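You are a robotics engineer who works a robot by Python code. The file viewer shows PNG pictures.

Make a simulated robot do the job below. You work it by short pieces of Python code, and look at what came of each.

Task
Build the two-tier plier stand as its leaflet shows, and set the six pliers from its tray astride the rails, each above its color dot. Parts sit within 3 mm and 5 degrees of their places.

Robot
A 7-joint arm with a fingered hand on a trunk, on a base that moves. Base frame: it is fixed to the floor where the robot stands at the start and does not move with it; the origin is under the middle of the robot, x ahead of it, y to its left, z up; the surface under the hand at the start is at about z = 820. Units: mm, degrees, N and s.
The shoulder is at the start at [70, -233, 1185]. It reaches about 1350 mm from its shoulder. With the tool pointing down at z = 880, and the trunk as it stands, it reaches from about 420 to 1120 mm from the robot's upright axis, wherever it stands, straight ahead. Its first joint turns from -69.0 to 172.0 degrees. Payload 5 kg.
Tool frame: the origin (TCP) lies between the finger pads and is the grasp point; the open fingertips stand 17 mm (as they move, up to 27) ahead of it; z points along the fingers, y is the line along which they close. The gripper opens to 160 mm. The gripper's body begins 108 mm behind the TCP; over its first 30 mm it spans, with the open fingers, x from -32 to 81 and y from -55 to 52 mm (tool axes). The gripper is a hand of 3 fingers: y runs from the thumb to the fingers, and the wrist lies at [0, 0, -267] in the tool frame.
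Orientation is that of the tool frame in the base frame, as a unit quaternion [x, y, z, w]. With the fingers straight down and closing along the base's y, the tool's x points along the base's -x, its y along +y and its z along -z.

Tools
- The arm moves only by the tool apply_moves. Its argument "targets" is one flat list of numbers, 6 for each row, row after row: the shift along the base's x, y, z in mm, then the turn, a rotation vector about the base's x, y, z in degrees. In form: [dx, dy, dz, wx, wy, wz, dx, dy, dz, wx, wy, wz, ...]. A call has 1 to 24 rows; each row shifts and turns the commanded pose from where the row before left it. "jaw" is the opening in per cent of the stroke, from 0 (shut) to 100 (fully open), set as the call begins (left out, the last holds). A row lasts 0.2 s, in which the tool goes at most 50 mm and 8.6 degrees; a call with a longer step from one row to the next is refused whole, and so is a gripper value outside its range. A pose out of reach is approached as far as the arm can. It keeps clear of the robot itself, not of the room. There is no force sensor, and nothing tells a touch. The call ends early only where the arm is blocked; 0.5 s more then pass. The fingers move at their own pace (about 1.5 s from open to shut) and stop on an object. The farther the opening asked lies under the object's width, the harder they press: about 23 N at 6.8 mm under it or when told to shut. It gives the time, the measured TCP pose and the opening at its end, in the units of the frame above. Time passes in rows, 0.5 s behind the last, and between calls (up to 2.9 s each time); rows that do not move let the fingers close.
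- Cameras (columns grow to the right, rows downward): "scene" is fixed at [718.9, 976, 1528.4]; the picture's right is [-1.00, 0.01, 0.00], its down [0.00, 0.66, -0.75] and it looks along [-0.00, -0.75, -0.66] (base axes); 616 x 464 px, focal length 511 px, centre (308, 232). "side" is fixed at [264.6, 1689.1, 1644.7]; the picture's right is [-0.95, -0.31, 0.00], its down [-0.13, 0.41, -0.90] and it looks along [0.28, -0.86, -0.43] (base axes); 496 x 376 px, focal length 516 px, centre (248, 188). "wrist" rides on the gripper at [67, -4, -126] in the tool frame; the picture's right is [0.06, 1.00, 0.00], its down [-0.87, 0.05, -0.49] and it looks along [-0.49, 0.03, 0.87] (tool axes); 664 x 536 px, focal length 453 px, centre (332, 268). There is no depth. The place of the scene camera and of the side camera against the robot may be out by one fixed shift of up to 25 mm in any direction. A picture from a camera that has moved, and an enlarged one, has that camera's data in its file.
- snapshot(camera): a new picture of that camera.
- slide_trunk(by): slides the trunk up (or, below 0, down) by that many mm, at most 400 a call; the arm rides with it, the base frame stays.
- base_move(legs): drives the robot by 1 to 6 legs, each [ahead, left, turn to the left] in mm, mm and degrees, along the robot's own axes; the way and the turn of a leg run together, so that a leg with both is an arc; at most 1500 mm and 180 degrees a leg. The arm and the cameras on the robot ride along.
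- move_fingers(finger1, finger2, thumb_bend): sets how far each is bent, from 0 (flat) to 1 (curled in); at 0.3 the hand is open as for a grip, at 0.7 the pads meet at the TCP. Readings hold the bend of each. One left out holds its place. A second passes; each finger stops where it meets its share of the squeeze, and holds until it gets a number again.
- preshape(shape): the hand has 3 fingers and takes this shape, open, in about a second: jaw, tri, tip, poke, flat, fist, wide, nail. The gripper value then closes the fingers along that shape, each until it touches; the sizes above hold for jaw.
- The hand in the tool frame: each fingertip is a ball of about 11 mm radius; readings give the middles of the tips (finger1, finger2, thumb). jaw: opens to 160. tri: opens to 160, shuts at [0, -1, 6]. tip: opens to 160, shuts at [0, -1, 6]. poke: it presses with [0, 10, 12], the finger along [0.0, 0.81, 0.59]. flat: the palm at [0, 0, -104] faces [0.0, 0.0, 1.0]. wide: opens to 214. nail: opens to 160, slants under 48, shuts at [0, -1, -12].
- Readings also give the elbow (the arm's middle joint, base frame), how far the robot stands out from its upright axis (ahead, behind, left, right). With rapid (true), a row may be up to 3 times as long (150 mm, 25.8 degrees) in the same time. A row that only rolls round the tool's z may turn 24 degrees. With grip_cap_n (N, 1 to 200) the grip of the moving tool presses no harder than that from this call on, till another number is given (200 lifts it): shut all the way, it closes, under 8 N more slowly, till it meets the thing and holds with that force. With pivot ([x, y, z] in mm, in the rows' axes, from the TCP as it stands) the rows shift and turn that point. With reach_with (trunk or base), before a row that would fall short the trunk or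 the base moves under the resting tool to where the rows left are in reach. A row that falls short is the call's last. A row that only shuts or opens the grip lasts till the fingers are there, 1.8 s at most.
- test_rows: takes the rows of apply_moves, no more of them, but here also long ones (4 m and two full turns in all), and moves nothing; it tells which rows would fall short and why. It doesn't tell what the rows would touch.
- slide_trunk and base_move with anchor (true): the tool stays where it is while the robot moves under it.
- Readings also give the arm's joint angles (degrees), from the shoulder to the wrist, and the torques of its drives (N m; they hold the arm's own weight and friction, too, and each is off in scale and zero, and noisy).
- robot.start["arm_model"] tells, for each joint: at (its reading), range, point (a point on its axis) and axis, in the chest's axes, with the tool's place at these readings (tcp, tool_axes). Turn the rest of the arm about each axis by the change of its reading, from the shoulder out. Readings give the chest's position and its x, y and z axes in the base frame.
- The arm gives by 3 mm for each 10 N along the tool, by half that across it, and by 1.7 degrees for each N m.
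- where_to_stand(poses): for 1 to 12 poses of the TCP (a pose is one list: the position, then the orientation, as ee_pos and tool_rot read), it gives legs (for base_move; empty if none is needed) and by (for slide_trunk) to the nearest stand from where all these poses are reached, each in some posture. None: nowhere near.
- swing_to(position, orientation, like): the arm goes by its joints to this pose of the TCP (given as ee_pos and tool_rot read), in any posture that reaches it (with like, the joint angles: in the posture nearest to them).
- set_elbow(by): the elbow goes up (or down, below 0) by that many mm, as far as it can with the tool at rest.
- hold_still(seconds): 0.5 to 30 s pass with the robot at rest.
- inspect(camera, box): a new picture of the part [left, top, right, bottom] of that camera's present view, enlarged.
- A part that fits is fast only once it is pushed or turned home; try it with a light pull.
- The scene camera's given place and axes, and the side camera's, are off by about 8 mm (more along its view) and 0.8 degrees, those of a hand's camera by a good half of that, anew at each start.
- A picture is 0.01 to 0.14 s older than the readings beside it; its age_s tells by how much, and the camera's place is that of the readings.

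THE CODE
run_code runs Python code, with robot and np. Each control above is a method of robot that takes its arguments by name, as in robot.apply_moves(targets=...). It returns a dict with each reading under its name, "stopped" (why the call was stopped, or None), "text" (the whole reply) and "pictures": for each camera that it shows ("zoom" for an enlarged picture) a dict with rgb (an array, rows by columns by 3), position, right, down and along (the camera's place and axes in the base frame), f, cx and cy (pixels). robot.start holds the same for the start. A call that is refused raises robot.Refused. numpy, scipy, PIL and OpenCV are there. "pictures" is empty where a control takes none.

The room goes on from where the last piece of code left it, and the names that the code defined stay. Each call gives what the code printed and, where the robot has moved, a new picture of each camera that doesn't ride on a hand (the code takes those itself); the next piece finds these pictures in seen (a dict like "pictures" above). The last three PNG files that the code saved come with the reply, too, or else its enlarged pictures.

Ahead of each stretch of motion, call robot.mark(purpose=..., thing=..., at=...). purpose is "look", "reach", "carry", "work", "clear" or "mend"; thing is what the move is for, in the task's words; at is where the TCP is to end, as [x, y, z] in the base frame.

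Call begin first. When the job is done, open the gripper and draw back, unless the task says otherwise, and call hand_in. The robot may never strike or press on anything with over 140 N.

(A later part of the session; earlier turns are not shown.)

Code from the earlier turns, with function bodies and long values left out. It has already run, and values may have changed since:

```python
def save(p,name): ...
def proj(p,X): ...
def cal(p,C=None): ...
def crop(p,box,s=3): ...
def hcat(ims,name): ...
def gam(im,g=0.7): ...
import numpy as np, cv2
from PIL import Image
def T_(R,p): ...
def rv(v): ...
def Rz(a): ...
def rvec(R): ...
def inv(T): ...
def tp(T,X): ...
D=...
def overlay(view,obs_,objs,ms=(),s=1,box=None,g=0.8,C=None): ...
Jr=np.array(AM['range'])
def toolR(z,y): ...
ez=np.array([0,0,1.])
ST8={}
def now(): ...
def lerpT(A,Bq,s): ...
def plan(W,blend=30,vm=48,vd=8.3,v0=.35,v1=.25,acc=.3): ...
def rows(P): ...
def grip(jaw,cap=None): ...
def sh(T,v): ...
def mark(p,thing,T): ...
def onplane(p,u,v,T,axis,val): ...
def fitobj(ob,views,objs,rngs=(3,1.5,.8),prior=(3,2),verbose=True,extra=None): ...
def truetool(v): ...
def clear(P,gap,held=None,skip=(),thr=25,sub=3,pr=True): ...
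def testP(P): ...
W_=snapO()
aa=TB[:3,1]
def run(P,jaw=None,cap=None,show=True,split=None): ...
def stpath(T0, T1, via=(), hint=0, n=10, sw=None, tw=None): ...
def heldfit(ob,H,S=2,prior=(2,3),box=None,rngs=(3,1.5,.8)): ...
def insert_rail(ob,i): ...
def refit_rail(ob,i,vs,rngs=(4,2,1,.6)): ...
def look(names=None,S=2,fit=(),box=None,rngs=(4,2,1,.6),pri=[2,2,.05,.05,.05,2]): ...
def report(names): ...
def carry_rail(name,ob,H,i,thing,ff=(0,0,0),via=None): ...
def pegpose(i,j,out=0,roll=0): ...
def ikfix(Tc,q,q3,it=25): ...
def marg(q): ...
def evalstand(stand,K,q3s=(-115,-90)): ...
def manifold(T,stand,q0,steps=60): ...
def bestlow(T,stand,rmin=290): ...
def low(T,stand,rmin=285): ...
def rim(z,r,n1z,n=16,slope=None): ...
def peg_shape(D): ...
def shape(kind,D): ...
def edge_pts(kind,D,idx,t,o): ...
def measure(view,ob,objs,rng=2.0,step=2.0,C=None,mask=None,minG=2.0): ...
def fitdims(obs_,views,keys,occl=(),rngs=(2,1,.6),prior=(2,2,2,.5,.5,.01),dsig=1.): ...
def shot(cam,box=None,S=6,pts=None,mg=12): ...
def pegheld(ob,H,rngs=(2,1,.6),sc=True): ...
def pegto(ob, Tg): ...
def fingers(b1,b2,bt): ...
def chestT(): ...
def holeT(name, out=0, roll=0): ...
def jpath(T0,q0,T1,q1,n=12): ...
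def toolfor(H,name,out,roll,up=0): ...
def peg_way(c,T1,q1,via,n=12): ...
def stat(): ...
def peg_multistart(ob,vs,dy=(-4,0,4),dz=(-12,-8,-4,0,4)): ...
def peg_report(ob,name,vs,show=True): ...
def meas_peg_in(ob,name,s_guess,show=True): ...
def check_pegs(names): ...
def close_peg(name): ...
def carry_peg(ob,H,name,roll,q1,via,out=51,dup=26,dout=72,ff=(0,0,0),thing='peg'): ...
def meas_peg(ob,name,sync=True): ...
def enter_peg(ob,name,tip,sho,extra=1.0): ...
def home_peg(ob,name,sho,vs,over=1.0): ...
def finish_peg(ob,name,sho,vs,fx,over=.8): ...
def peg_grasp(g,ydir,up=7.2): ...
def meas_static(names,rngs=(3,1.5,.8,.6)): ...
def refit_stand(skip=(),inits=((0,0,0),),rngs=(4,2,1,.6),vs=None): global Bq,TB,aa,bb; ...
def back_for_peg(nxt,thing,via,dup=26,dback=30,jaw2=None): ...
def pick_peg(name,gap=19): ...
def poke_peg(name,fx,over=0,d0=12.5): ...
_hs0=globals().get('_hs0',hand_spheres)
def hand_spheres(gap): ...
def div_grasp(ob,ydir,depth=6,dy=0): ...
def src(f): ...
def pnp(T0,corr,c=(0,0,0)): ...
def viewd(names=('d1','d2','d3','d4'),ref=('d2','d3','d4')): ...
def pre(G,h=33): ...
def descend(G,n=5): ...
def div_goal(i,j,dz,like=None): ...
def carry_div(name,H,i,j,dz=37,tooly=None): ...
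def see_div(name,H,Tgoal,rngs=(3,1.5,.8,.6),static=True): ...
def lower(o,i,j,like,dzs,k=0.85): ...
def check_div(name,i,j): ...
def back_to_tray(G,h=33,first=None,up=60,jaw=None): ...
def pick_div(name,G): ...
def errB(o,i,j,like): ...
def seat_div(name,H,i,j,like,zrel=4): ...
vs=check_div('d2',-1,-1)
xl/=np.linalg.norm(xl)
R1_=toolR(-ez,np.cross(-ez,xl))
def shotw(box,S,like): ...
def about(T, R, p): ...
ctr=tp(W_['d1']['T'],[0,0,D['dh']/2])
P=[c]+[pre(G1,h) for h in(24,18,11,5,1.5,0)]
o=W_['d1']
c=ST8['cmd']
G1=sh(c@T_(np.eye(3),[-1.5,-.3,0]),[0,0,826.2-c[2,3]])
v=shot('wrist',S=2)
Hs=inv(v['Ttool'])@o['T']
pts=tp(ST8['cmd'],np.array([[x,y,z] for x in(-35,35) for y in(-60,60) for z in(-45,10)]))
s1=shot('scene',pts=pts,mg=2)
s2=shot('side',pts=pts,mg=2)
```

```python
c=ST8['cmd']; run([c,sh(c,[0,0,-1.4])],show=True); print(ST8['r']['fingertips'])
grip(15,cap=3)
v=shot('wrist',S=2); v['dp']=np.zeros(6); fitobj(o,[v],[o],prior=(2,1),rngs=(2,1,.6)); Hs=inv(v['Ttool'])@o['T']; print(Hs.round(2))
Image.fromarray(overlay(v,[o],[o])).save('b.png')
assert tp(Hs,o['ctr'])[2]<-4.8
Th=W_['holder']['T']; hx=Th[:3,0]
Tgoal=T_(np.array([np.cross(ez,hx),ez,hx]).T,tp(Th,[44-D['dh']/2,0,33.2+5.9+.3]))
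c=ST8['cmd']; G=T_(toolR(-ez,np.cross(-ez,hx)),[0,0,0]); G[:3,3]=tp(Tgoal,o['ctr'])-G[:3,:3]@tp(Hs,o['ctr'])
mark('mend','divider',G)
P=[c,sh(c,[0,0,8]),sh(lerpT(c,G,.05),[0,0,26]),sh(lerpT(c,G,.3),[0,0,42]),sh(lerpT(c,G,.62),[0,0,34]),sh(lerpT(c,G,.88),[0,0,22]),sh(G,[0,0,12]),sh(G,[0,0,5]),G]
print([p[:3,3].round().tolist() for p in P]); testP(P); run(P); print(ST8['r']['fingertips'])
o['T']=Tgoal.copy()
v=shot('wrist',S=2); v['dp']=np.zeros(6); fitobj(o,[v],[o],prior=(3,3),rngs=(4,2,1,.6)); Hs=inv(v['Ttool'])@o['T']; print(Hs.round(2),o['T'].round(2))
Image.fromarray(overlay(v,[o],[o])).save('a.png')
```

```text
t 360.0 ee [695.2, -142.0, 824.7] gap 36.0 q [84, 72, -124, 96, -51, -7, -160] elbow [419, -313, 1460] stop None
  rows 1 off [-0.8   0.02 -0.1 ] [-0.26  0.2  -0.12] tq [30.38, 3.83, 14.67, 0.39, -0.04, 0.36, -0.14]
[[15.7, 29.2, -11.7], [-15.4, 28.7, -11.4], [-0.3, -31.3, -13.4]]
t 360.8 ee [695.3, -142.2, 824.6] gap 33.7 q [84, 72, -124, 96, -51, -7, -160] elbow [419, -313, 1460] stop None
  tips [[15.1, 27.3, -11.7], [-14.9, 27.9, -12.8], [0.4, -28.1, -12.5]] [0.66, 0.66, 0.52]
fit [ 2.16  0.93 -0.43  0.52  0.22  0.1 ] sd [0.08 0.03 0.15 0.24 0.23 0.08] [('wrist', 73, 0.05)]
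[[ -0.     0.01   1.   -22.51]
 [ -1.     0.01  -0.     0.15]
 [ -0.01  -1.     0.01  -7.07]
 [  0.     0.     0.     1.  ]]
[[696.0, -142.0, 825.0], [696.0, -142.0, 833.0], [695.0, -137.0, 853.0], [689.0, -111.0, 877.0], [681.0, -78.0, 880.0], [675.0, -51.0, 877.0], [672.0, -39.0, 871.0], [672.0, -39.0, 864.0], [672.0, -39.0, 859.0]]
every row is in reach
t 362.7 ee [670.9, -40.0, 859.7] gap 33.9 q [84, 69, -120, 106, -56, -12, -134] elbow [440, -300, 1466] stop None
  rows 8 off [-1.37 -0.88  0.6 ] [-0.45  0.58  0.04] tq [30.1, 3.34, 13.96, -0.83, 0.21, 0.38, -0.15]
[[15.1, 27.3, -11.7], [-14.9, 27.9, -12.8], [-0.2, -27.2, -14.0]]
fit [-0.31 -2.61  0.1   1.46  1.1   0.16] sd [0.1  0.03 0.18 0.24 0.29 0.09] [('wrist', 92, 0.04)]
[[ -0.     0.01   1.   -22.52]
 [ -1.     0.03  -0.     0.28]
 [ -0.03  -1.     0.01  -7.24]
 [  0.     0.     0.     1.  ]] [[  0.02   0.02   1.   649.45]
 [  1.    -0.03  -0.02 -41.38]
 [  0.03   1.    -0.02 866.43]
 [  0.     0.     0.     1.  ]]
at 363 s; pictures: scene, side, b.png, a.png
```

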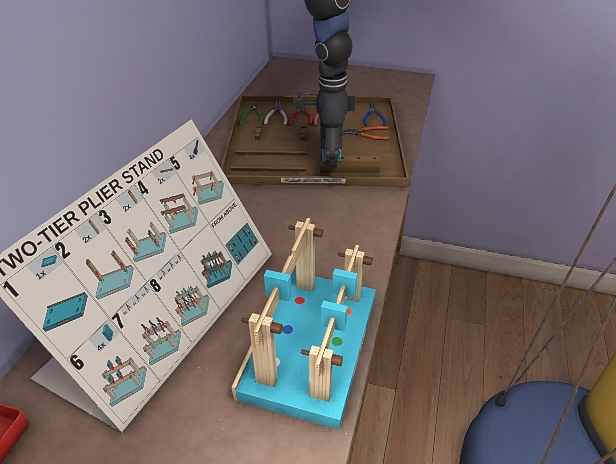

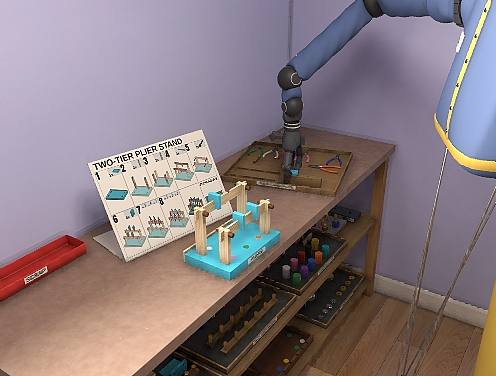

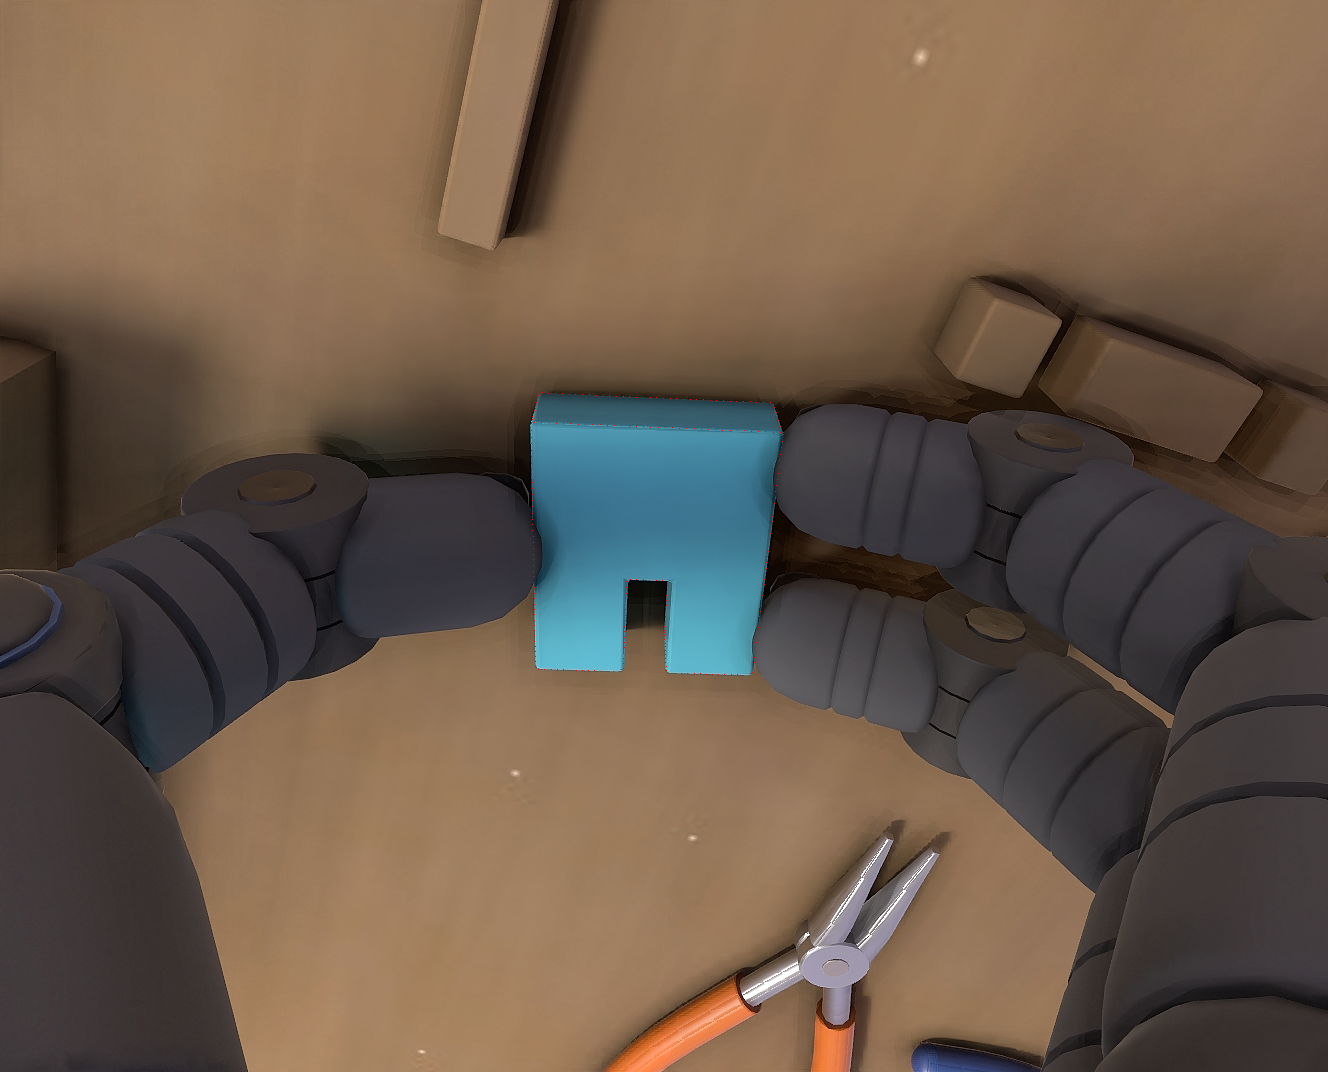

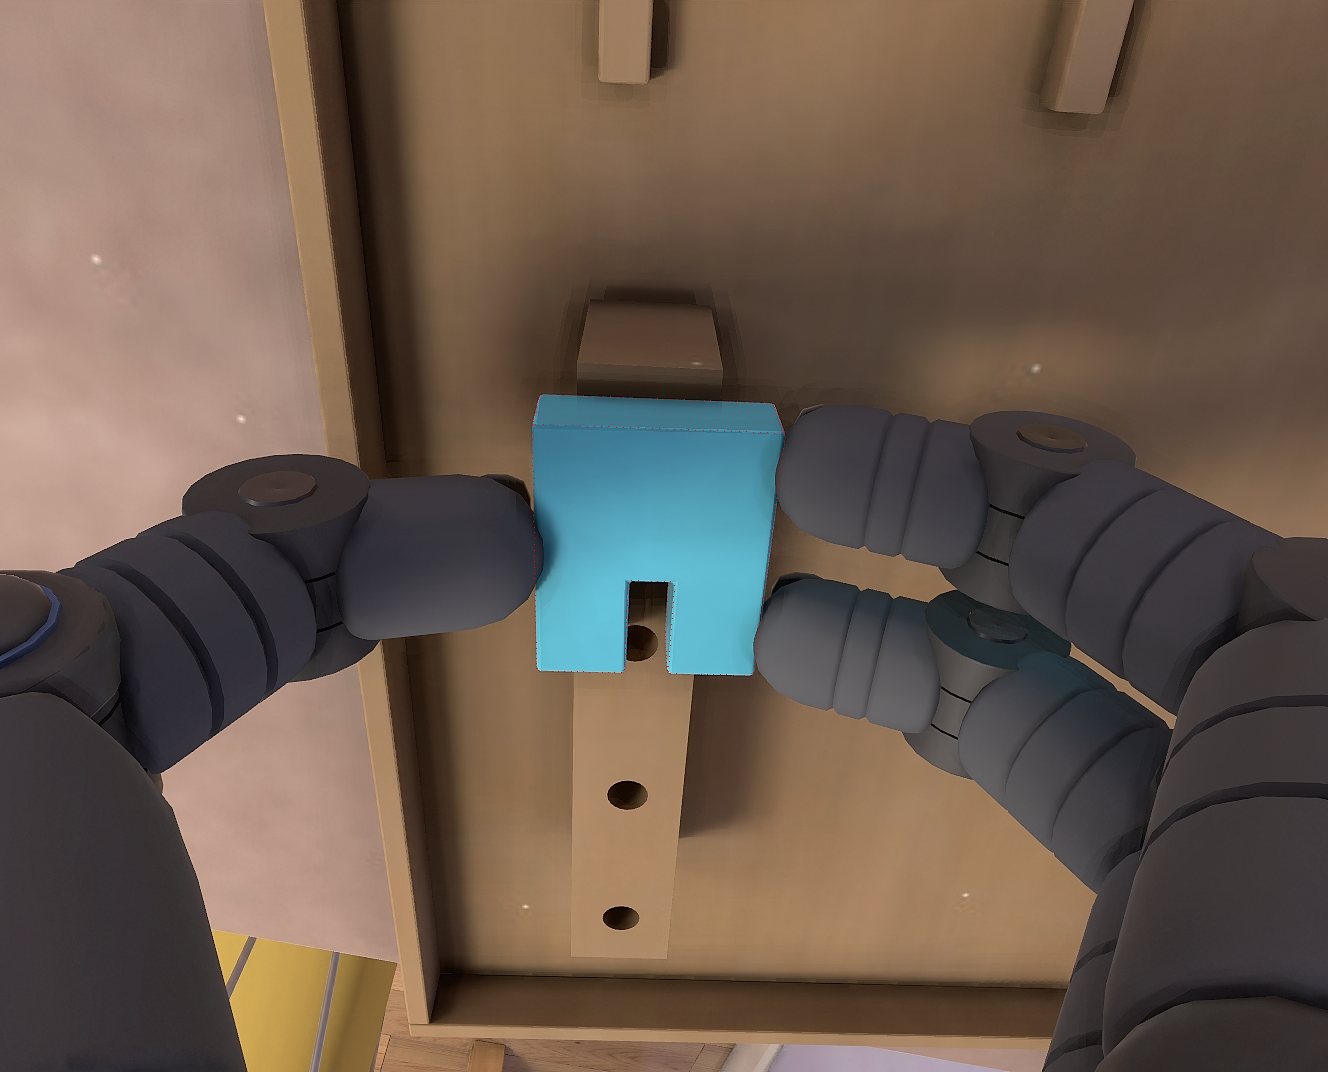

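```python
pv=cal(v); Tt=v['Ttool']
for nm,u,x in [('f1 dip',(1052,437),15+12.8),('f2 dip',(997,624),-15+12.8),('th dip',(277,488),12.8)]: print(nm,onplane(pv,*u,Tt,0,x).round(1))
c=ST8['cmd']; G=c@T_(np.eye(3),[-.6,.3,5.3])
run([c,c,lerpT(c,G,.6),G],jaw=25.5); print(ST8['r']['fingertips'])
grip(14,cap=9); print(ST8['r']['bend'])
H=T_(np.eye(3),[.6,-.3,-5.0])@Hs
H,v=heldfit(o,H,prior=(2,2)); print(H.round(2),tp(H,o['ctr']))
Image.fromarray(overlay(v,[o],[o])).save('a.png')
```

```text
f1 dip [ 27.8  49.7 -25.4]
f2 dip [ -2.2  50.4 -23.9]
th dip [ 12.8 -51.2 -20.6]
t 364.3 ee [671.8, -38.9, 852.9] gap 40.5 q [83, 68, -120, 106, -56, -12, -134] elbow [443, -296, 1462] stop None
  rows 3 off [ 0.14  0.51 -0.9 ] [-0.45  0.58  0.04] tq [31.73, 3.11, 14.54, 0.97, 0.1, 0.36, -0.53]
[[14.6, 30.7, -13.3], [-14.7, 31.1, -11.6], [-0.2, -31.8, -12.1]]
t 365.5 ee [671.8, -38.8, 853.0] gap 32.8 q [83, 68, -120, 106, -56, -12, -134] elbow [443, -296, 1462] stop None
  tips [[15.0, 26.8, -11.6], [-15.0, 26.1, -11.9], [0.8, -28.1, -13.5]] [0.67, 0.67, 0.52]
[0.67, 0.67, 0.52]
fit [ 0.61  0.49  0.24 -2.02 -0.23  0.04] sd [0.09 0.03 0.16 0.22 0.26 0.08] [('wrist', 82, 0.04)]
in hand: moved [ 0.6  -0.5  -0.24] turned [-2.02  0.28 -0.04]
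[[ -0.     0.     1.   -21.33]
 [ -1.    -0.01  -0.    -0.51]
 [  0.01  -1.     0.   -12.38]
 [  0.     0.     0.     1.  ]] [  0.41  -0.56 -12.33]
at 366 s; pictures: scene, side, a.png
```

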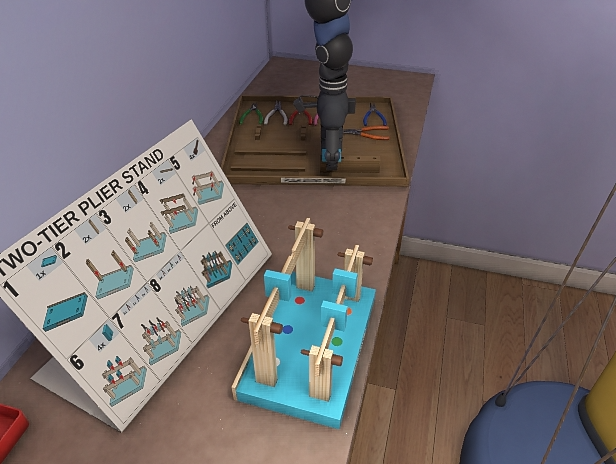

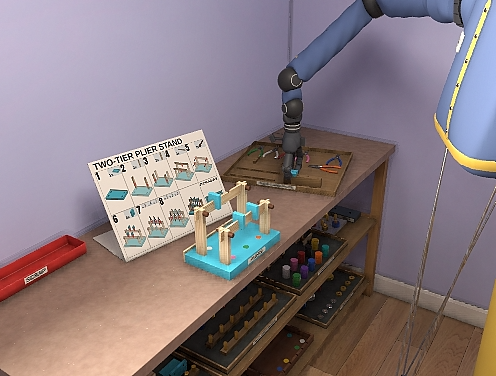

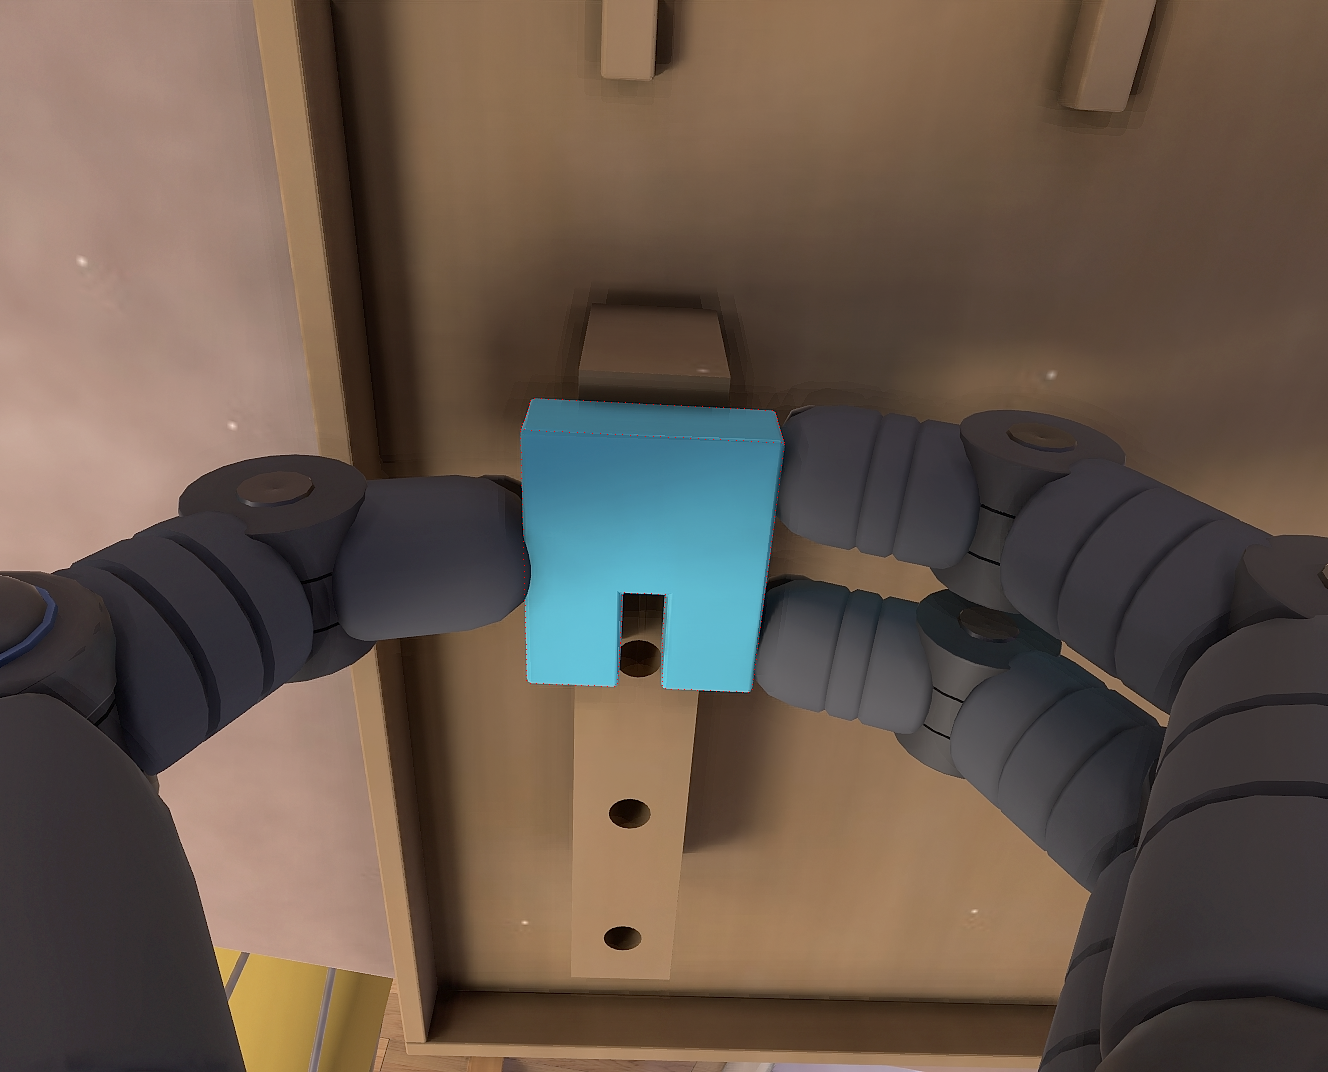

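```python
_hs_jaw=hand_spheres if 'HSJ' not in globals() else _hs_jaw; HSJ=True; SHAPE=['nail']
def two_link(b,d,l1,l2,sg):
    b=np.array(b,float);d=np.array(d,float);v=d-b;L=np.linalg.norm(v);a=(l1*l1-l2*l2+L*L)/(2*L);h=np.sqrt(max(l1*l1-a*a,0));n=np.array([v[1],-v[0]])/L
    return b+v/L*a+sg*h*n
NP=dict(f=(58,.45),t=(72,.3))
def hs_nail(gap):
    y=gap/2+11; S=[];N=[]
    def chain(x,P,Rr):
        for i in range(len(P)-1):
            for s in np.linspace(0,1,7): S.append([x,*(np.array(P[i])*(1-s)+np.array(P[i+1])*s),Rr[i]*(1-s)+Rr[i+1]*s])
    ph=np.radians(NP['f'][0]+NP['f'][1]*(27.5-y)); t=np.array([y,-11.8]); d=t+25.8*np.array([np.sin(ph),-np.cos(ph)]); p=two_link((36,-107),d,57.8,41.5,1)
    for x in(-15,15): chain(x,[t,d,p,(36,-107)],[11,12,13.5,13.5])
    ph=np.radians(NP['t'][0]+NP['t'][1]*(27.5-y)); t=np.array([-y-1,-13]); d=t+24.6*np.array([-np.sin(ph),-np.cos(ph)]); p=two_link((-37,-106),d,59.5,41.2,-1)
    chain(0,[t,d,p,(-37,-106)],[12,12.5,14,15])
    S0,nf0=_hs0(gap); return np.r_[np.array(S),S0[nf0:]],len(S)
def hand_spheres(gap): return hs_nail(gap) if SHAPE[0]=='nail' else _hs_jaw(gap)
print(hand_spheres(33)[0][[0,6,13,20,42,48,55,62]].round(1)); print(Jr)
like=-aa  # divider's local y is -tool z
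Tg=div_goal(1,-1,0,like); Gs=Tg@inv(H); print(Gs.round(2))
clear([sh(Gs,[0,0,40]),sh(Gs,[0,0,20]),Gs],33,held=None,skip=('d1',))
Tc=chestT()
for q0 in ([80,70,-115,80,-60,0,0],[80,70,-90,80,-60,0,0],[60,35,-115,95,-10,-60,-100],[60,35,-90,95,-10,-60,-100],[60,35,-60,95,-10,-60,-100],[60,35,-115,95,-10,-60,100]):
    q,ok,ps=ikfix(inv(Tc)@Gs,q0,q0[2]); print(ok,q.round(),marg(q))
```

```text
[[ -15.    27.5  -11.8   11. ]
 [ -15.    49.4  -25.5   12. ]
 [ -15.    70.9  -60.9   13.5]
 [ -15.    36.  -107.    13.5]
 [   0.   -28.5  -13.    12. ]
 [   0.   -51.9  -20.6   12.5]
 [   0.   -70.9  -57.1   14. ]
 [   0.   -37.  -106.    15. ]]
[[  -66.   170.]
 [  -23.   147.]
 [ -147.   147.]
 [    2.   144.]
 [  -84.    84.]
 [ -115.   115.]
 [-1000.  1000.]]
[[  0.     0.96   0.28 753.89]
 [ -0.    -0.28   0.96 439.95]
 [  1.    -0.     0.   989.06]
 [  0.     0.     0.     1.  ]]
clear 2 {'C': (14.2, 2.0, [0, -37, -106]), 'R1': (6.6, 1.0, [-15, -12, -124]), 'pC': (4.6, 2.0, [0, -43, -98]), 'd2': (8.6, 2.0, [0, -55, -27]), 'Dp': (20.0, 2.0, [0, -65, -65]), 'R2': (21.3, 2.0, [0, -71, -57])}
True [  60.   49. -115.   97.   37.   20.  154.] 32.0
True [ 44.  52. -90.  98.  20.  23. 145.] 45.52756881446712
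True [  60.   49. -115.   97.   37.   20. -206.] 32.0
True [  44.   52.  -90.   98.   20.   23. -215.] 45.52714497492228
True [  25.   49.  -60.   99.   -1.   25. -225.] 45.096978606748394
True [  60.   49. -115.   97.   37.   20.  154.] 32.0
at 366 s; pictures: none, as the robot has not moved
```

```python
c=ST8['cmd']; ff=np.array([-1.5,1.8,0])
Gh=sh(Gs,ez*38+ff); Gt=sh(Gh,ez*40); c1=sh(c,ez*50)
Wm=peg_way(c1,Gt,[60,49,-115,97,37,20,-206],[c1[:3,3]+[0,40,130],Gt[:3,3]-aa*130+ez*30])
P=plan([c]+Wm+[Gh],blend=25,v1=.12,acc=.2); print(len(P),[p[:3,3].round().astype(int).tolist() for p in P])
cl=clear(P[2:],33,held=(o,H),skip=('d1',)); testP(P); assert all(x[0]>4 for x in cl.values())
mark('carry','divider',Gs)
run(P)
H,vs=see_div('d1',H,Tg); print(ST8['r']['fingertips']); save(vs[0],'b.png')
```

```text
joints [  87.   71. -120.  109.  -60.  -11. -133.] [  66.   53. -115.  106.   33.   16. -206.]
21 [[672, -39, 854], [672, -39, 870], [672, -38, 895], [672, -30, 923], [674, -13, 947], [676, 11, 970], [680, 40, 991], [684, 73, 1009], [689, 110, 1025], [695, 149, 1039], [701, 190, 1050], [708, 231, 1060], [715, 272, 1067], [723, 311, 1071], [730, 349, 1074], [738, 384, 1074], [745, 413, 1071], [750, 433, 1067], [752, 442, 1047], [752, 442, 1033], [752, 442, 1027]]
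clear 18 {'R1': (11.4, 18.0, [-15, 12, -124]), 'held-R1': (12.3, 18.0), 'C': (20.3, 18.0, [-15, 36, -107]), 'pC': (21.1, 18.0, [-15, 42, -99])}
would fall short: row 12, 13, 14, 15, 16, 17, 18 (row 12: joint 3, 7 at its end (1 is at the shoulder); short by 30.0 mm and 7.0 degrees; another posture of the arm reaches the last pose; with reach_with the robot looks for a place from which the rows are in reach)
t 369.1 ee [710.8, 241.1, 1063.9] gap 32.4 q [104, 70, -143, 119, -2, 8, -174] elbow [432, -307, 1545] stop None
time: 369.1
ee_pos: [710.8, 241.1, 1063.9]
tool_rot: [0.827, 0.327, 0.28, -0.361]
finger_gap: 32.4
shape: nail
bend: [0.67, 0.67, 0.52]
fingertips: [[15.0, 26.8, -11.6], [-15.0, 26.1, -11.9], [0.8, -28.1, -13.5]]
joint angles: [104.0, 69.6, -143.3, 119.3, -1.7, 8.2, -173.6]
joint torques: [29.45, -9.65, 16.22, 2.67, 3.31, 0.85, -0.62]
elbow: [431.9, -307.0, 1545.2]
out of reach, approached as far as the arm can: row 12 (row 12: joint 3, 7 at its end (1 is at the shoulder); short by 30.0 mm and 7.0 degrees)
joints allow a turn about the tool's z of: [350.0, 0.0]
trunk travel left (down, up): [-898.0, 42.0]
robot x, y, heading: [18.6, 381.4, 10.1]
stands out: [715.0, 280.0, 280.0, 858.0]
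chest position: [24.9, 375.7, 1522.2]
chest axes: [[0.9849, 0.1728, -0.0033], [-0.1728, 0.9849, 0.0056], [0.0042, -0.0049, 1.0]]
Traceback (most recent call last):
  File "code144", line 8, in <module>
    run(P)
    ~~~^^^
Halt: move ended early
at 369 s; pictures: scene, side
```

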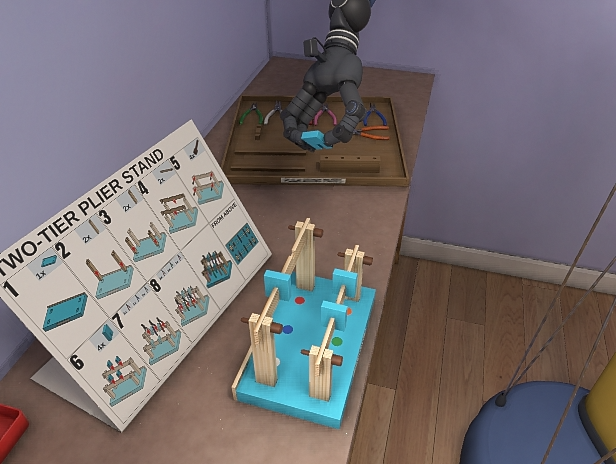

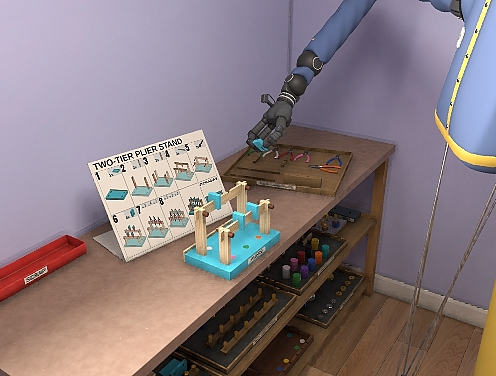

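```python
Jr[6]=[-174,174]
c=ST8['cmd']; print(c.round(2),now().round(2))
zs=c[:3,2]; ze=Gt[:3,2]; ax=np.cross(zs,ze); sw=np.degrees(np.arctan2(np.linalg.norm(ax),zs@ze)); Rs=rv(ax/np.linalg.norm(ax)*sw)@c[:3,:3]
rl=rvec(Rs.T@Gt[:3,:3])[2]%360; print(sw,rl)
R0=rl-25; n=int(np.ceil(R0/23.5))
Pr=[c@T_(Rz(R0*i/n),[0,0,0]) for i in range(n+1)]
Wm=stpath(Pr[-1],Gt,via=[Gt[:3,3]-aa*110+ez*15],hint=25)
Pm=plan(Wm+[Gh],blend=25,v1=.12,acc=.2); P=Pr+Pm[1:]
print(len(Pr),len(Pm)); cl=clear(P,33,held=(o,H),skip=('d1',),thr=40); print(testP(P))
print(robot.test_rows(targets=[float(x) for x in np.ravel(rows(P))])['text'])
```

```text
[[   0.63    0.74    0.23  710.8 ]
 [   0.34   -0.53    0.78  241.1 ]
 [   0.7    -0.41   -0.58 1063.9 ]
 [   0.      0.      0.      1.  ]] [[   0.63    0.74    0.23  710.8 ]
 [   0.34   -0.53    0.78  241.1 ]
 [   0.7    -0.41   -0.58 1063.9 ]
 [   0.      0.      0.      1.  ]]
35.75260610225684 329.47500933342707
14 11
clear 23 {'R1': (11.4, 23.0, [-15, 12, -124]), 'held-R1': (12.3, 23.0), 'C': (20.3, 23.0, [-15, 36, -107]), 'pC': (21.1, 23.0, [-15, 42, -99])}
every row is in reach
{'stopped': None, 'text': 'every row is in reach\nfingertips at the last pose, as now bent (base frame): [[774.0, 423.0, 1042.0], [774.0, 423.0, 1012.0], [722.0, 436.0, 1026.0]]', 'every row is in reach': '', 'fingertips at the last pose, as now bent (base frame)': [[774.0, 423.0, 1042.0], [774.0, 423.0, 1012.0], [722.0, 436.0, 1026.0]], 'pictures': {}}
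every row is in reach
fingertips at the last pose, as now bent (base frame): [[774.0, 423.0, 1042.0], [774.0, 423.0, 1012.0], [722.0, 436.0, 1026.0]]
at 369 s; pictures: scene, side
```

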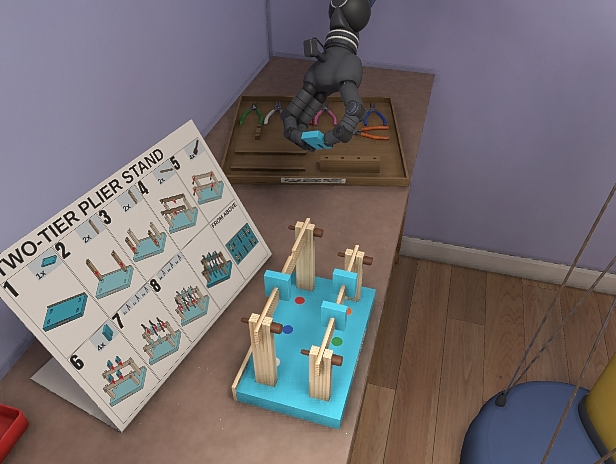

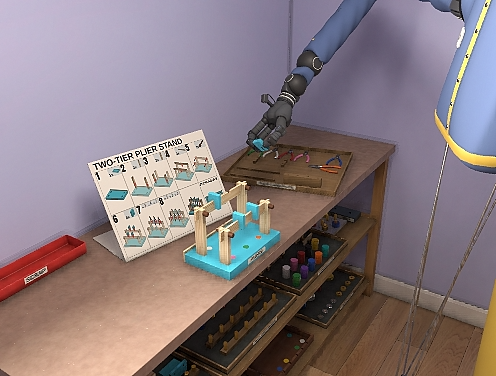

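```python
def okP(P):
    t=testP(P); assert t['text'].startswith('every row'),'rows short'
run(Pr)
assert np.linalg.norm(now()[:3,3]-ST8['cmd'][:3,3])<4
okP(Pm); run(Pm)
H,vs=see_div('d1',H,Tg); print(ST8['r']['fingertips']); save(vs[0],'b.png')
```

```text
t 372.4 ee [711.3, 241.1, 1062.9] gap 32.4 q [77, 76, -108, 119, -15, 8, 127] elbow [389, -334, 1471] stop None
  rows 13 off [ 0.5  0.  -1. ] [ 0.17 -0.22  0.1 ] tq [27.62, 6.24, 16.77, 2.94, 2.89, 1.35, -0.02]
every row is in reach
t 374.9 ee [752.8, 443.1, 1027.3] gap 32.4 q [53, 53, -102, 102, 27, 20, 149] elbow [482, -207, 1289] stop None
  rows 10 off [0.41 1.35 0.24] [ 0.16 -0.25 -0.18] tq [35.23, 14.36, 14.78, 6.32, 3.35, 1.37, -0.36]
[[ 0.78 -1.66 -0.22 -0.04 -0.08 -0.17  0.04  0.07  0.08  0.02  0.02  0.02]]
[('wr', 'div', 58, 0.17), ('wr', 'div', 6, 0.06), ('wr', 'div', 39, 0.18), ('wr', 'base', 88, 0.09), ('wr', 'tall', 20, 0.04), ('wr', 'short', 32, 0.1), ('wr', 'rail', 55, 0.07), ('wr', 'rail', 20, 0.06)]
wrist only: from its place (back,left,up): [-0.73  0.95 36.57] turn [-0.36 -0.23  2.13]
in hand: moved [-0.2   0.41  0.01] turned [2.06 0.2  0.  ] true-cmd [ 0.65 -0.95 -0.95]
all: from its place (back,left,up): [-0.59  0.73 36.81] turn [ 0.39 -0.27  1.92]
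[[15.0, 26.8, -11.6], [-15.0, 26.1, -11.9], [-0.5, -28.1, -14.6]]
at 375 s; pictures: scene, side, a.png, b.png
```

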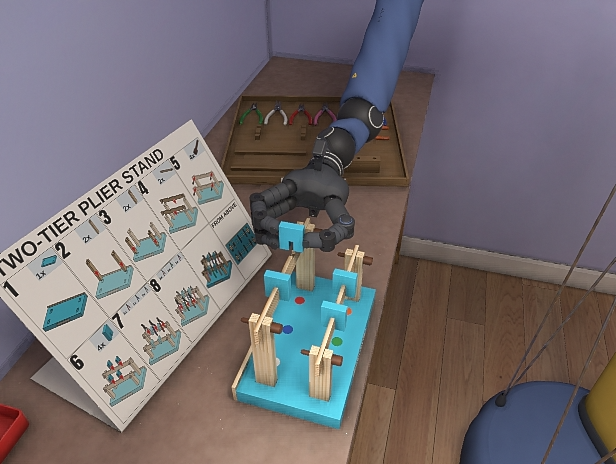

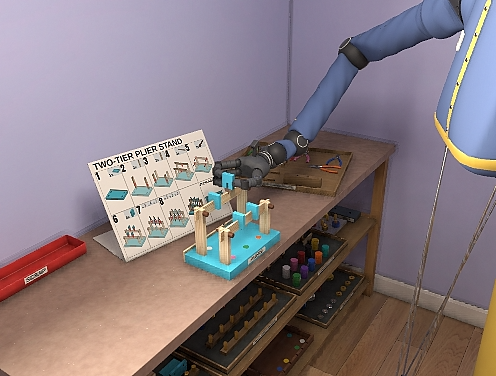

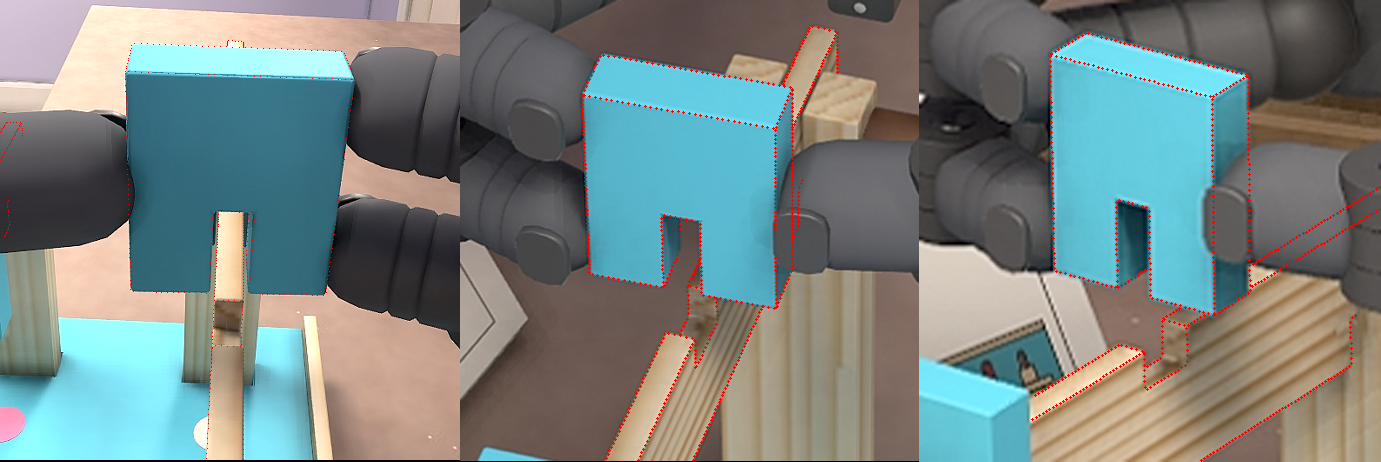

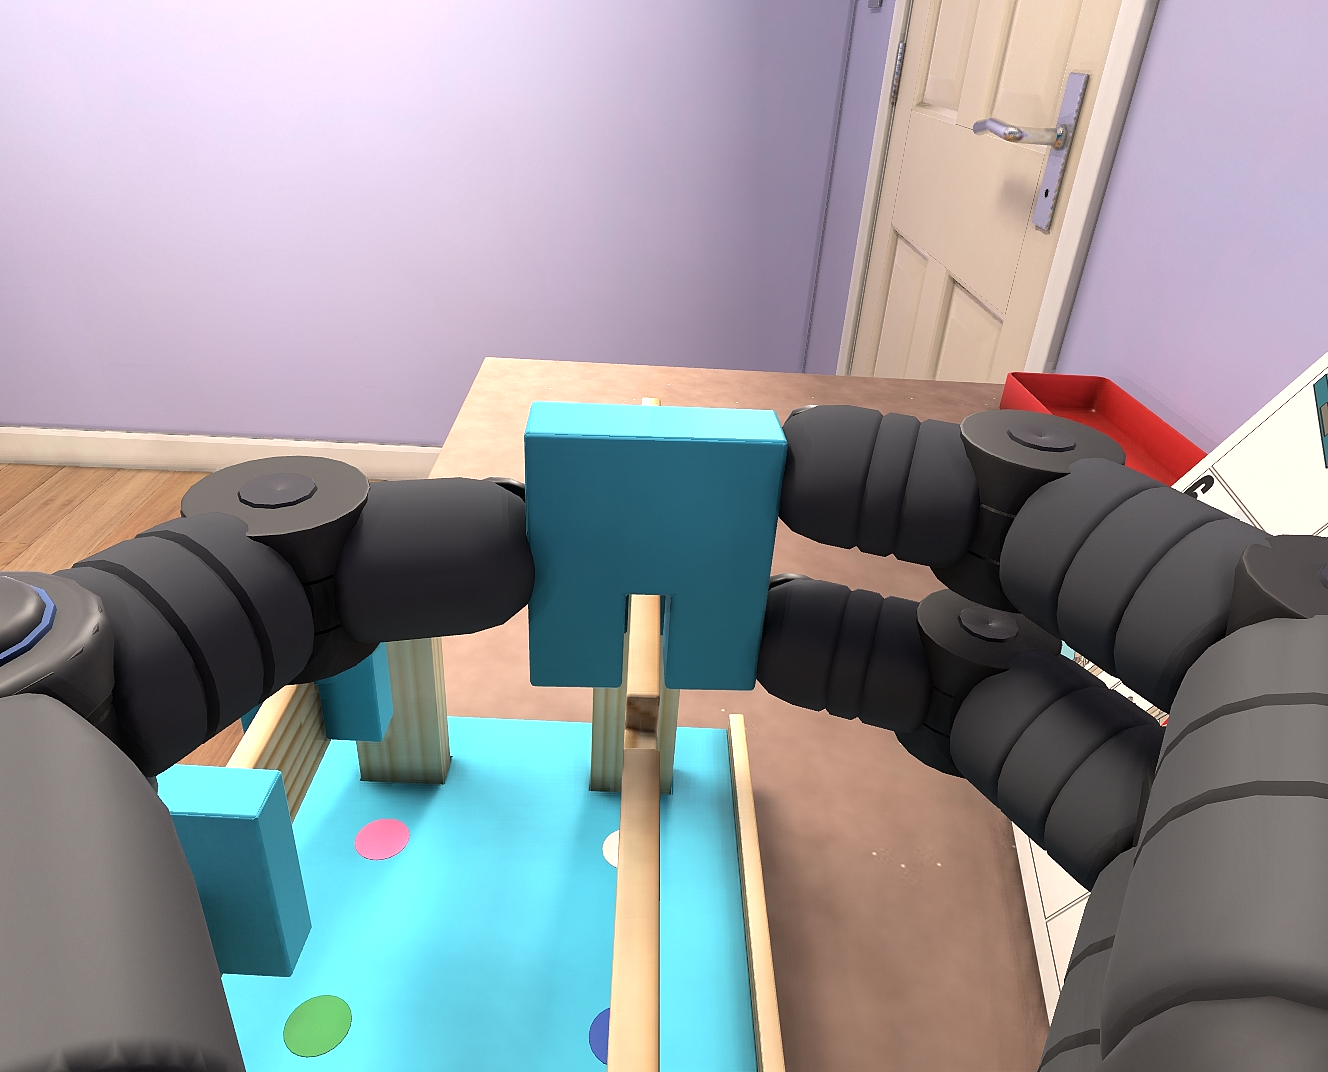

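```python
Gs=Tg@inv(H); clear([sh(Gs,[0,0,40]),sh(Gs,[0,0,20]),sh(Gs,[0,0,1])],33,skip=('d1',)); clear([sh(Gs,[0,0,40]),sh(Gs,[0,0,20]),sh(Gs,[0,0,1])],42,skip=('d1',))
Tt=truetool(vs[0]); S_,nf=hand_spheres(32.4)
pts=tp(Tt,np.array([[x,y,z] for x in(-50,85) for y in(-90,90) for z in(-200,10)]))
HV=[shot('scene',pts=pts,mg=2),shot('side',pts=pts,mg=2)]; HT=Tt.copy()
def draw_hand(s_,Tt,S_,k=1.5):
    s_=crop(s_,[0,0,s_['rgb'].shape[1],s_['rgb'].shape[0]],k); pu=cal(s_); im=gam(s_['rgb'],.6).copy(); m=np.zeros(im.shape[:2],np.uint8)
    for s in S_:
        cq=tp(Tt,s[:3]); q=proj(pu,cq); cv2.circle(m,(int(q[0]),int(q[1])),int(pu['f']*s[3]/((cq-pu['position'])@pu['along'])),1,-1)
    im[cv2.morphologyEx(m,cv2.MORPH_GRADIENT,np.ones((2,2),np.uint8))>0]=(255,0,0); return im
hcat([draw_hand(HV[0],Tt,S_,1.3),draw_hand(HV[1],Tt,S_,1.7)],'a.png')
```

```text
clear 2 {'C': (15.3, 2.0, [-15, 42, -99]), 'R1': (6.4, 2.0, [-15, 12, -124]), 'pC': (6.3, 2.0, [0, -43, -98]), 'd2': (8.4, 2.0, [0, -55, -27]), 'Dp': (21.3, 2.0, [0, -60, -73]), 'R2': (22.1, 2.0, [0, -71, -57])}
clear 2 {'C': (15.6, 2.0, [-15, 36, -107]), 'R1': (6.4, 2.0, [-15, 12, -124]), 'pC': (6.7, 2.0, [0, -43, -98]), 'd2': (7.0, 2.0, [0, -59, -27]), 'Dp': (21.0, 2.0, [0, -61, -74]), 'R2': (21.6, 2.0, [0, -73, -59])}
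at 375 s; pictures: none, as the robot has not moved
```

```python
hcat([draw_hand(HV[0],Tt,S_,1.3),draw_hand(HV[1],Tt,S_,1.7)],'hand1.png')
print(Image.open('hand1.png').size)
```

```text
(2233, 1334)
at 375 s; pictures: none, as the robot has not moved
```

```python
im=Image.open('hand1.png'); im.resize((1500,int(1500*im.size[1]/im.size[0])),Image.LANCZOS).save('a.png')
```

```text
at 375 s; pictures: a.png
```

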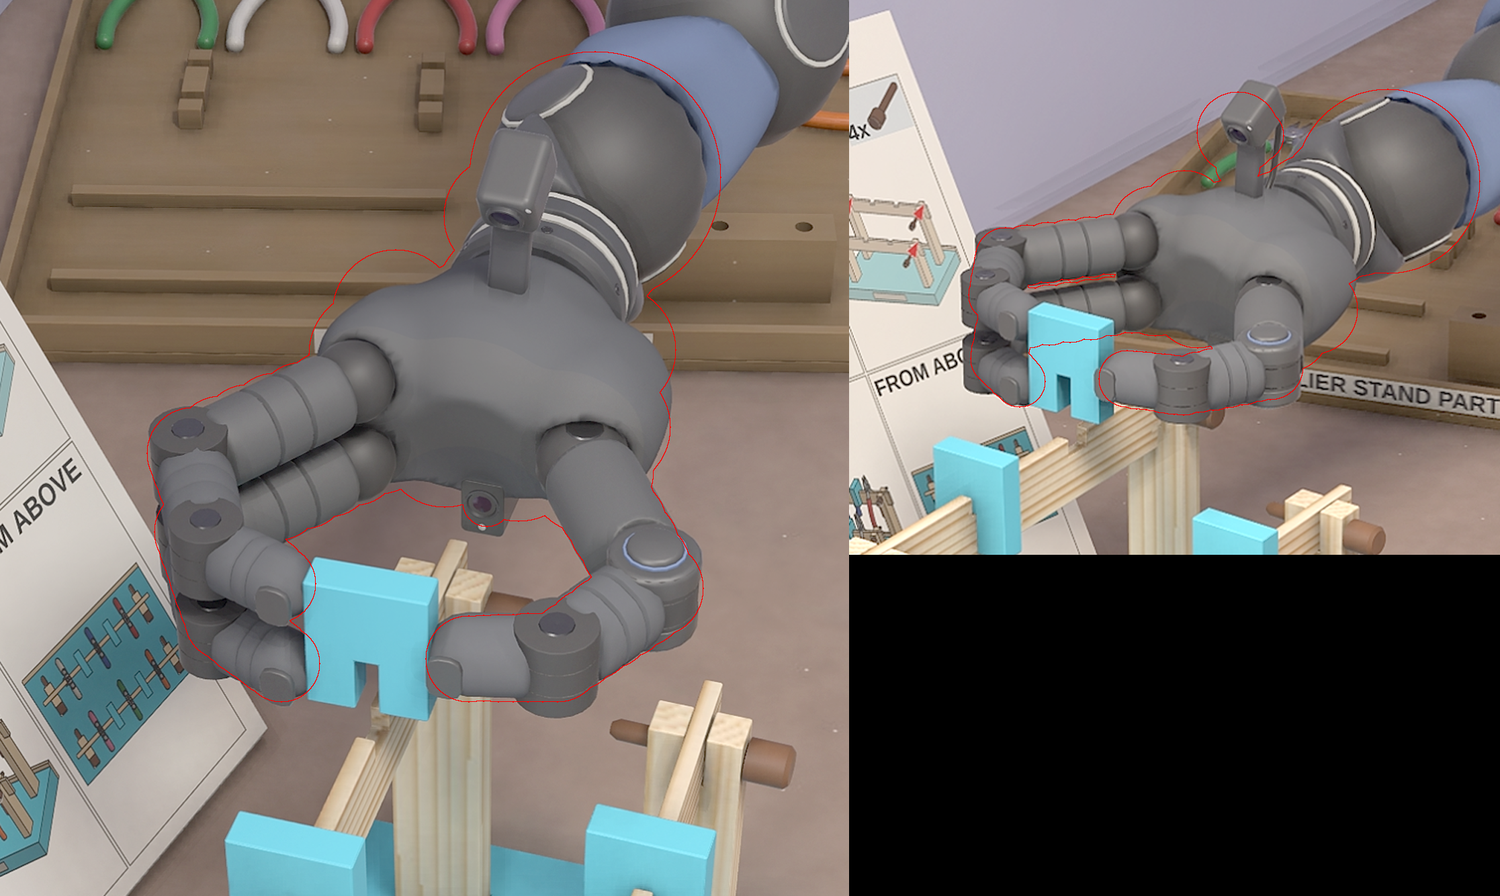

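```python
H=seat_div('d1',H,1,-1,like,zrel=2.5)
mark('clear','divider',sh(ST8['cmd'],[0,0,70]))
grip(26,cap=9); W_['d1']['T']=div_goal(1,-1,.5,like); vs=check_div('d1',1,-1)
```

```text
t 375.8 ee [754.1, 441.3, 1017.7] gap 32.5 q [53, 53, -102, 102, 28, 18, 149] elbow [487, -206, 1287] stop None
  rows 3 off [0.8  0.4  0.03] [ 0.24 -0.07 -0.06] tq [35.54, 12.98, 16.2, 6.65, 3.32, 1.47, -0.13]
[[ 0.53 -1.14 -1.05 -0.11 -0.23 -0.17  0.04  0.04  0.07  0.01  0.02  0.01]]
[('wr', 'div', 54, 0.24), ('wr', 'div', 28, 0.23), ('wr', 'base', 87, 0.08), ('wr', 'tall', 56, 0.15), ('wr', 'tall', 18, 0.1), ('wr', 'short', 29, 0.1), ('wr', 'rail', 58, 0.18), ('wr', 'rail', 7, 0.03)]
wrist only: from its place (back,left,up): [ 0.46  0.23 28.09] turn [-1.44  0.01 -0.27]
in hand: moved [-0.04 -0.25  0.46] turned [-0.42 -0.75 -0.17] true-cmd [ 1.42 -1.19 -0.22]
all: from its place (back,left,up): [ 0.59  0.19 28.19] turn [-0.77  0.02 -0.41]
t 377.3 ee [751.8, 441.1, 999.2] gap 32.5 q [51, 52, -102, 100, 29, 20, 149] elbow [482, -198, 1277] stop None
  rows 5 off [-0.79  0.48 -0.44] [-0.02 -0.19  0.16] tq [34.44, 10.59, 15.93, 5.64, 3.37, 1.28, -0.38]
[[ 0.14 -0.84  0.91 -0.11 -0.07 -0.15  0.03  0.03  0.05  0.01  0.01  0.01]]
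[('wr', 'div', 35, 0.22), ('wr', 'div', 44, 0.1), ('wr', 'div', 4, 0.71), ('wr', 'base', 70, 0.08), ('wr', 'tall', 28, 0.19), ('wr', 'tall', 51, 0.08), ('wr', 'short', 74, 0.08), ('wr', 'rail', 52, 0.12), ('wr', 'rail', 24, 0.04), ('wr', 'peg', 18, 0.23), ('wr', 'peg', 18, 0.16), ('wr', 'peg', 9, 0.12)]
wrist only: from its place (back,left,up): [-0.12 -1.05 10.22] turn [-0.8  -0.49 -0.79]
in hand: moved [-0.01  0.    0.03] turned [-0.14 -0.07 -0.11] true-cmd [ 0.72 -2.11  0.12]
all: from its place (back,left,up): [-0.22 -1.1  10.36] turn [-0.16 -0.25 -0.1 ]
t 378.3 ee [753.3, 441.2, 990.9] gap 32.5 q [50, 51, -102, 99, 30, 21, 149] elbow [484, -194, 1268] stop None
  rows 3 off [ 0.27 -0.09 -0.92] [ 0.35 -0.35 -0.17] tq [35.1, 15.2, 14.59, 7.97, 3.39, 1.11, -0.48]
[[ 0.74 -1.37 -0.23 -0.04 -0.05 -0.21  0.03  0.03  0.04  0.01  0.01  0.01]]
[('wr', 'div', 30, 0.23), ('wr', 'div', 48, 0.08), ('wr', 'div', 27, 0.14), ('wr', 'base', 75, 0.08), ('wr', 'tall', 4, 0.2), ('wr', 'tall', 56, 0.11), ('wr', 'short', 79, 0.08), ('wr', 'rail', 49, 0.11), ('wr', 'rail', 27, 0.06), ('wr', 'peg', 16, 0.19), ('wr', 'peg', 20, 0.13), ('wr', 'peg', 19, 0.07)]
wrist only: from its place (back,left,up): [0.88 1.09 1.54] turn [-0.69 -1.54 -2.56]
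in hand: moved [ 0.11  0.02 -0.17] turned [-0.07  0.08 -0.01] true-cmd [ 1.03 -1.21 -0.4 ]
all: from its place (back,left,up): [-0.02  0.68  2.01] turn [ 0.47 -0.01 -0.13]
t 379.5 ee [753.3, 441.1, 990.9] gap 38.2 q [50, 51, -102, 99, 30, 21, 149] elbow [482, -194, 1265] stop None
  tips [[14.9, 30.7, -11.8], [-15.4, 30.8, -10.8], [-0.1, -33.4, -14.1]] [0.64, 0.64, 0.5]
from its place (back,left,up): [-0.13  0.28  0.18] turn [-0.2  -0.05 -0.17]
at 380 s; pictures: scene, side, a.png, b.png
```

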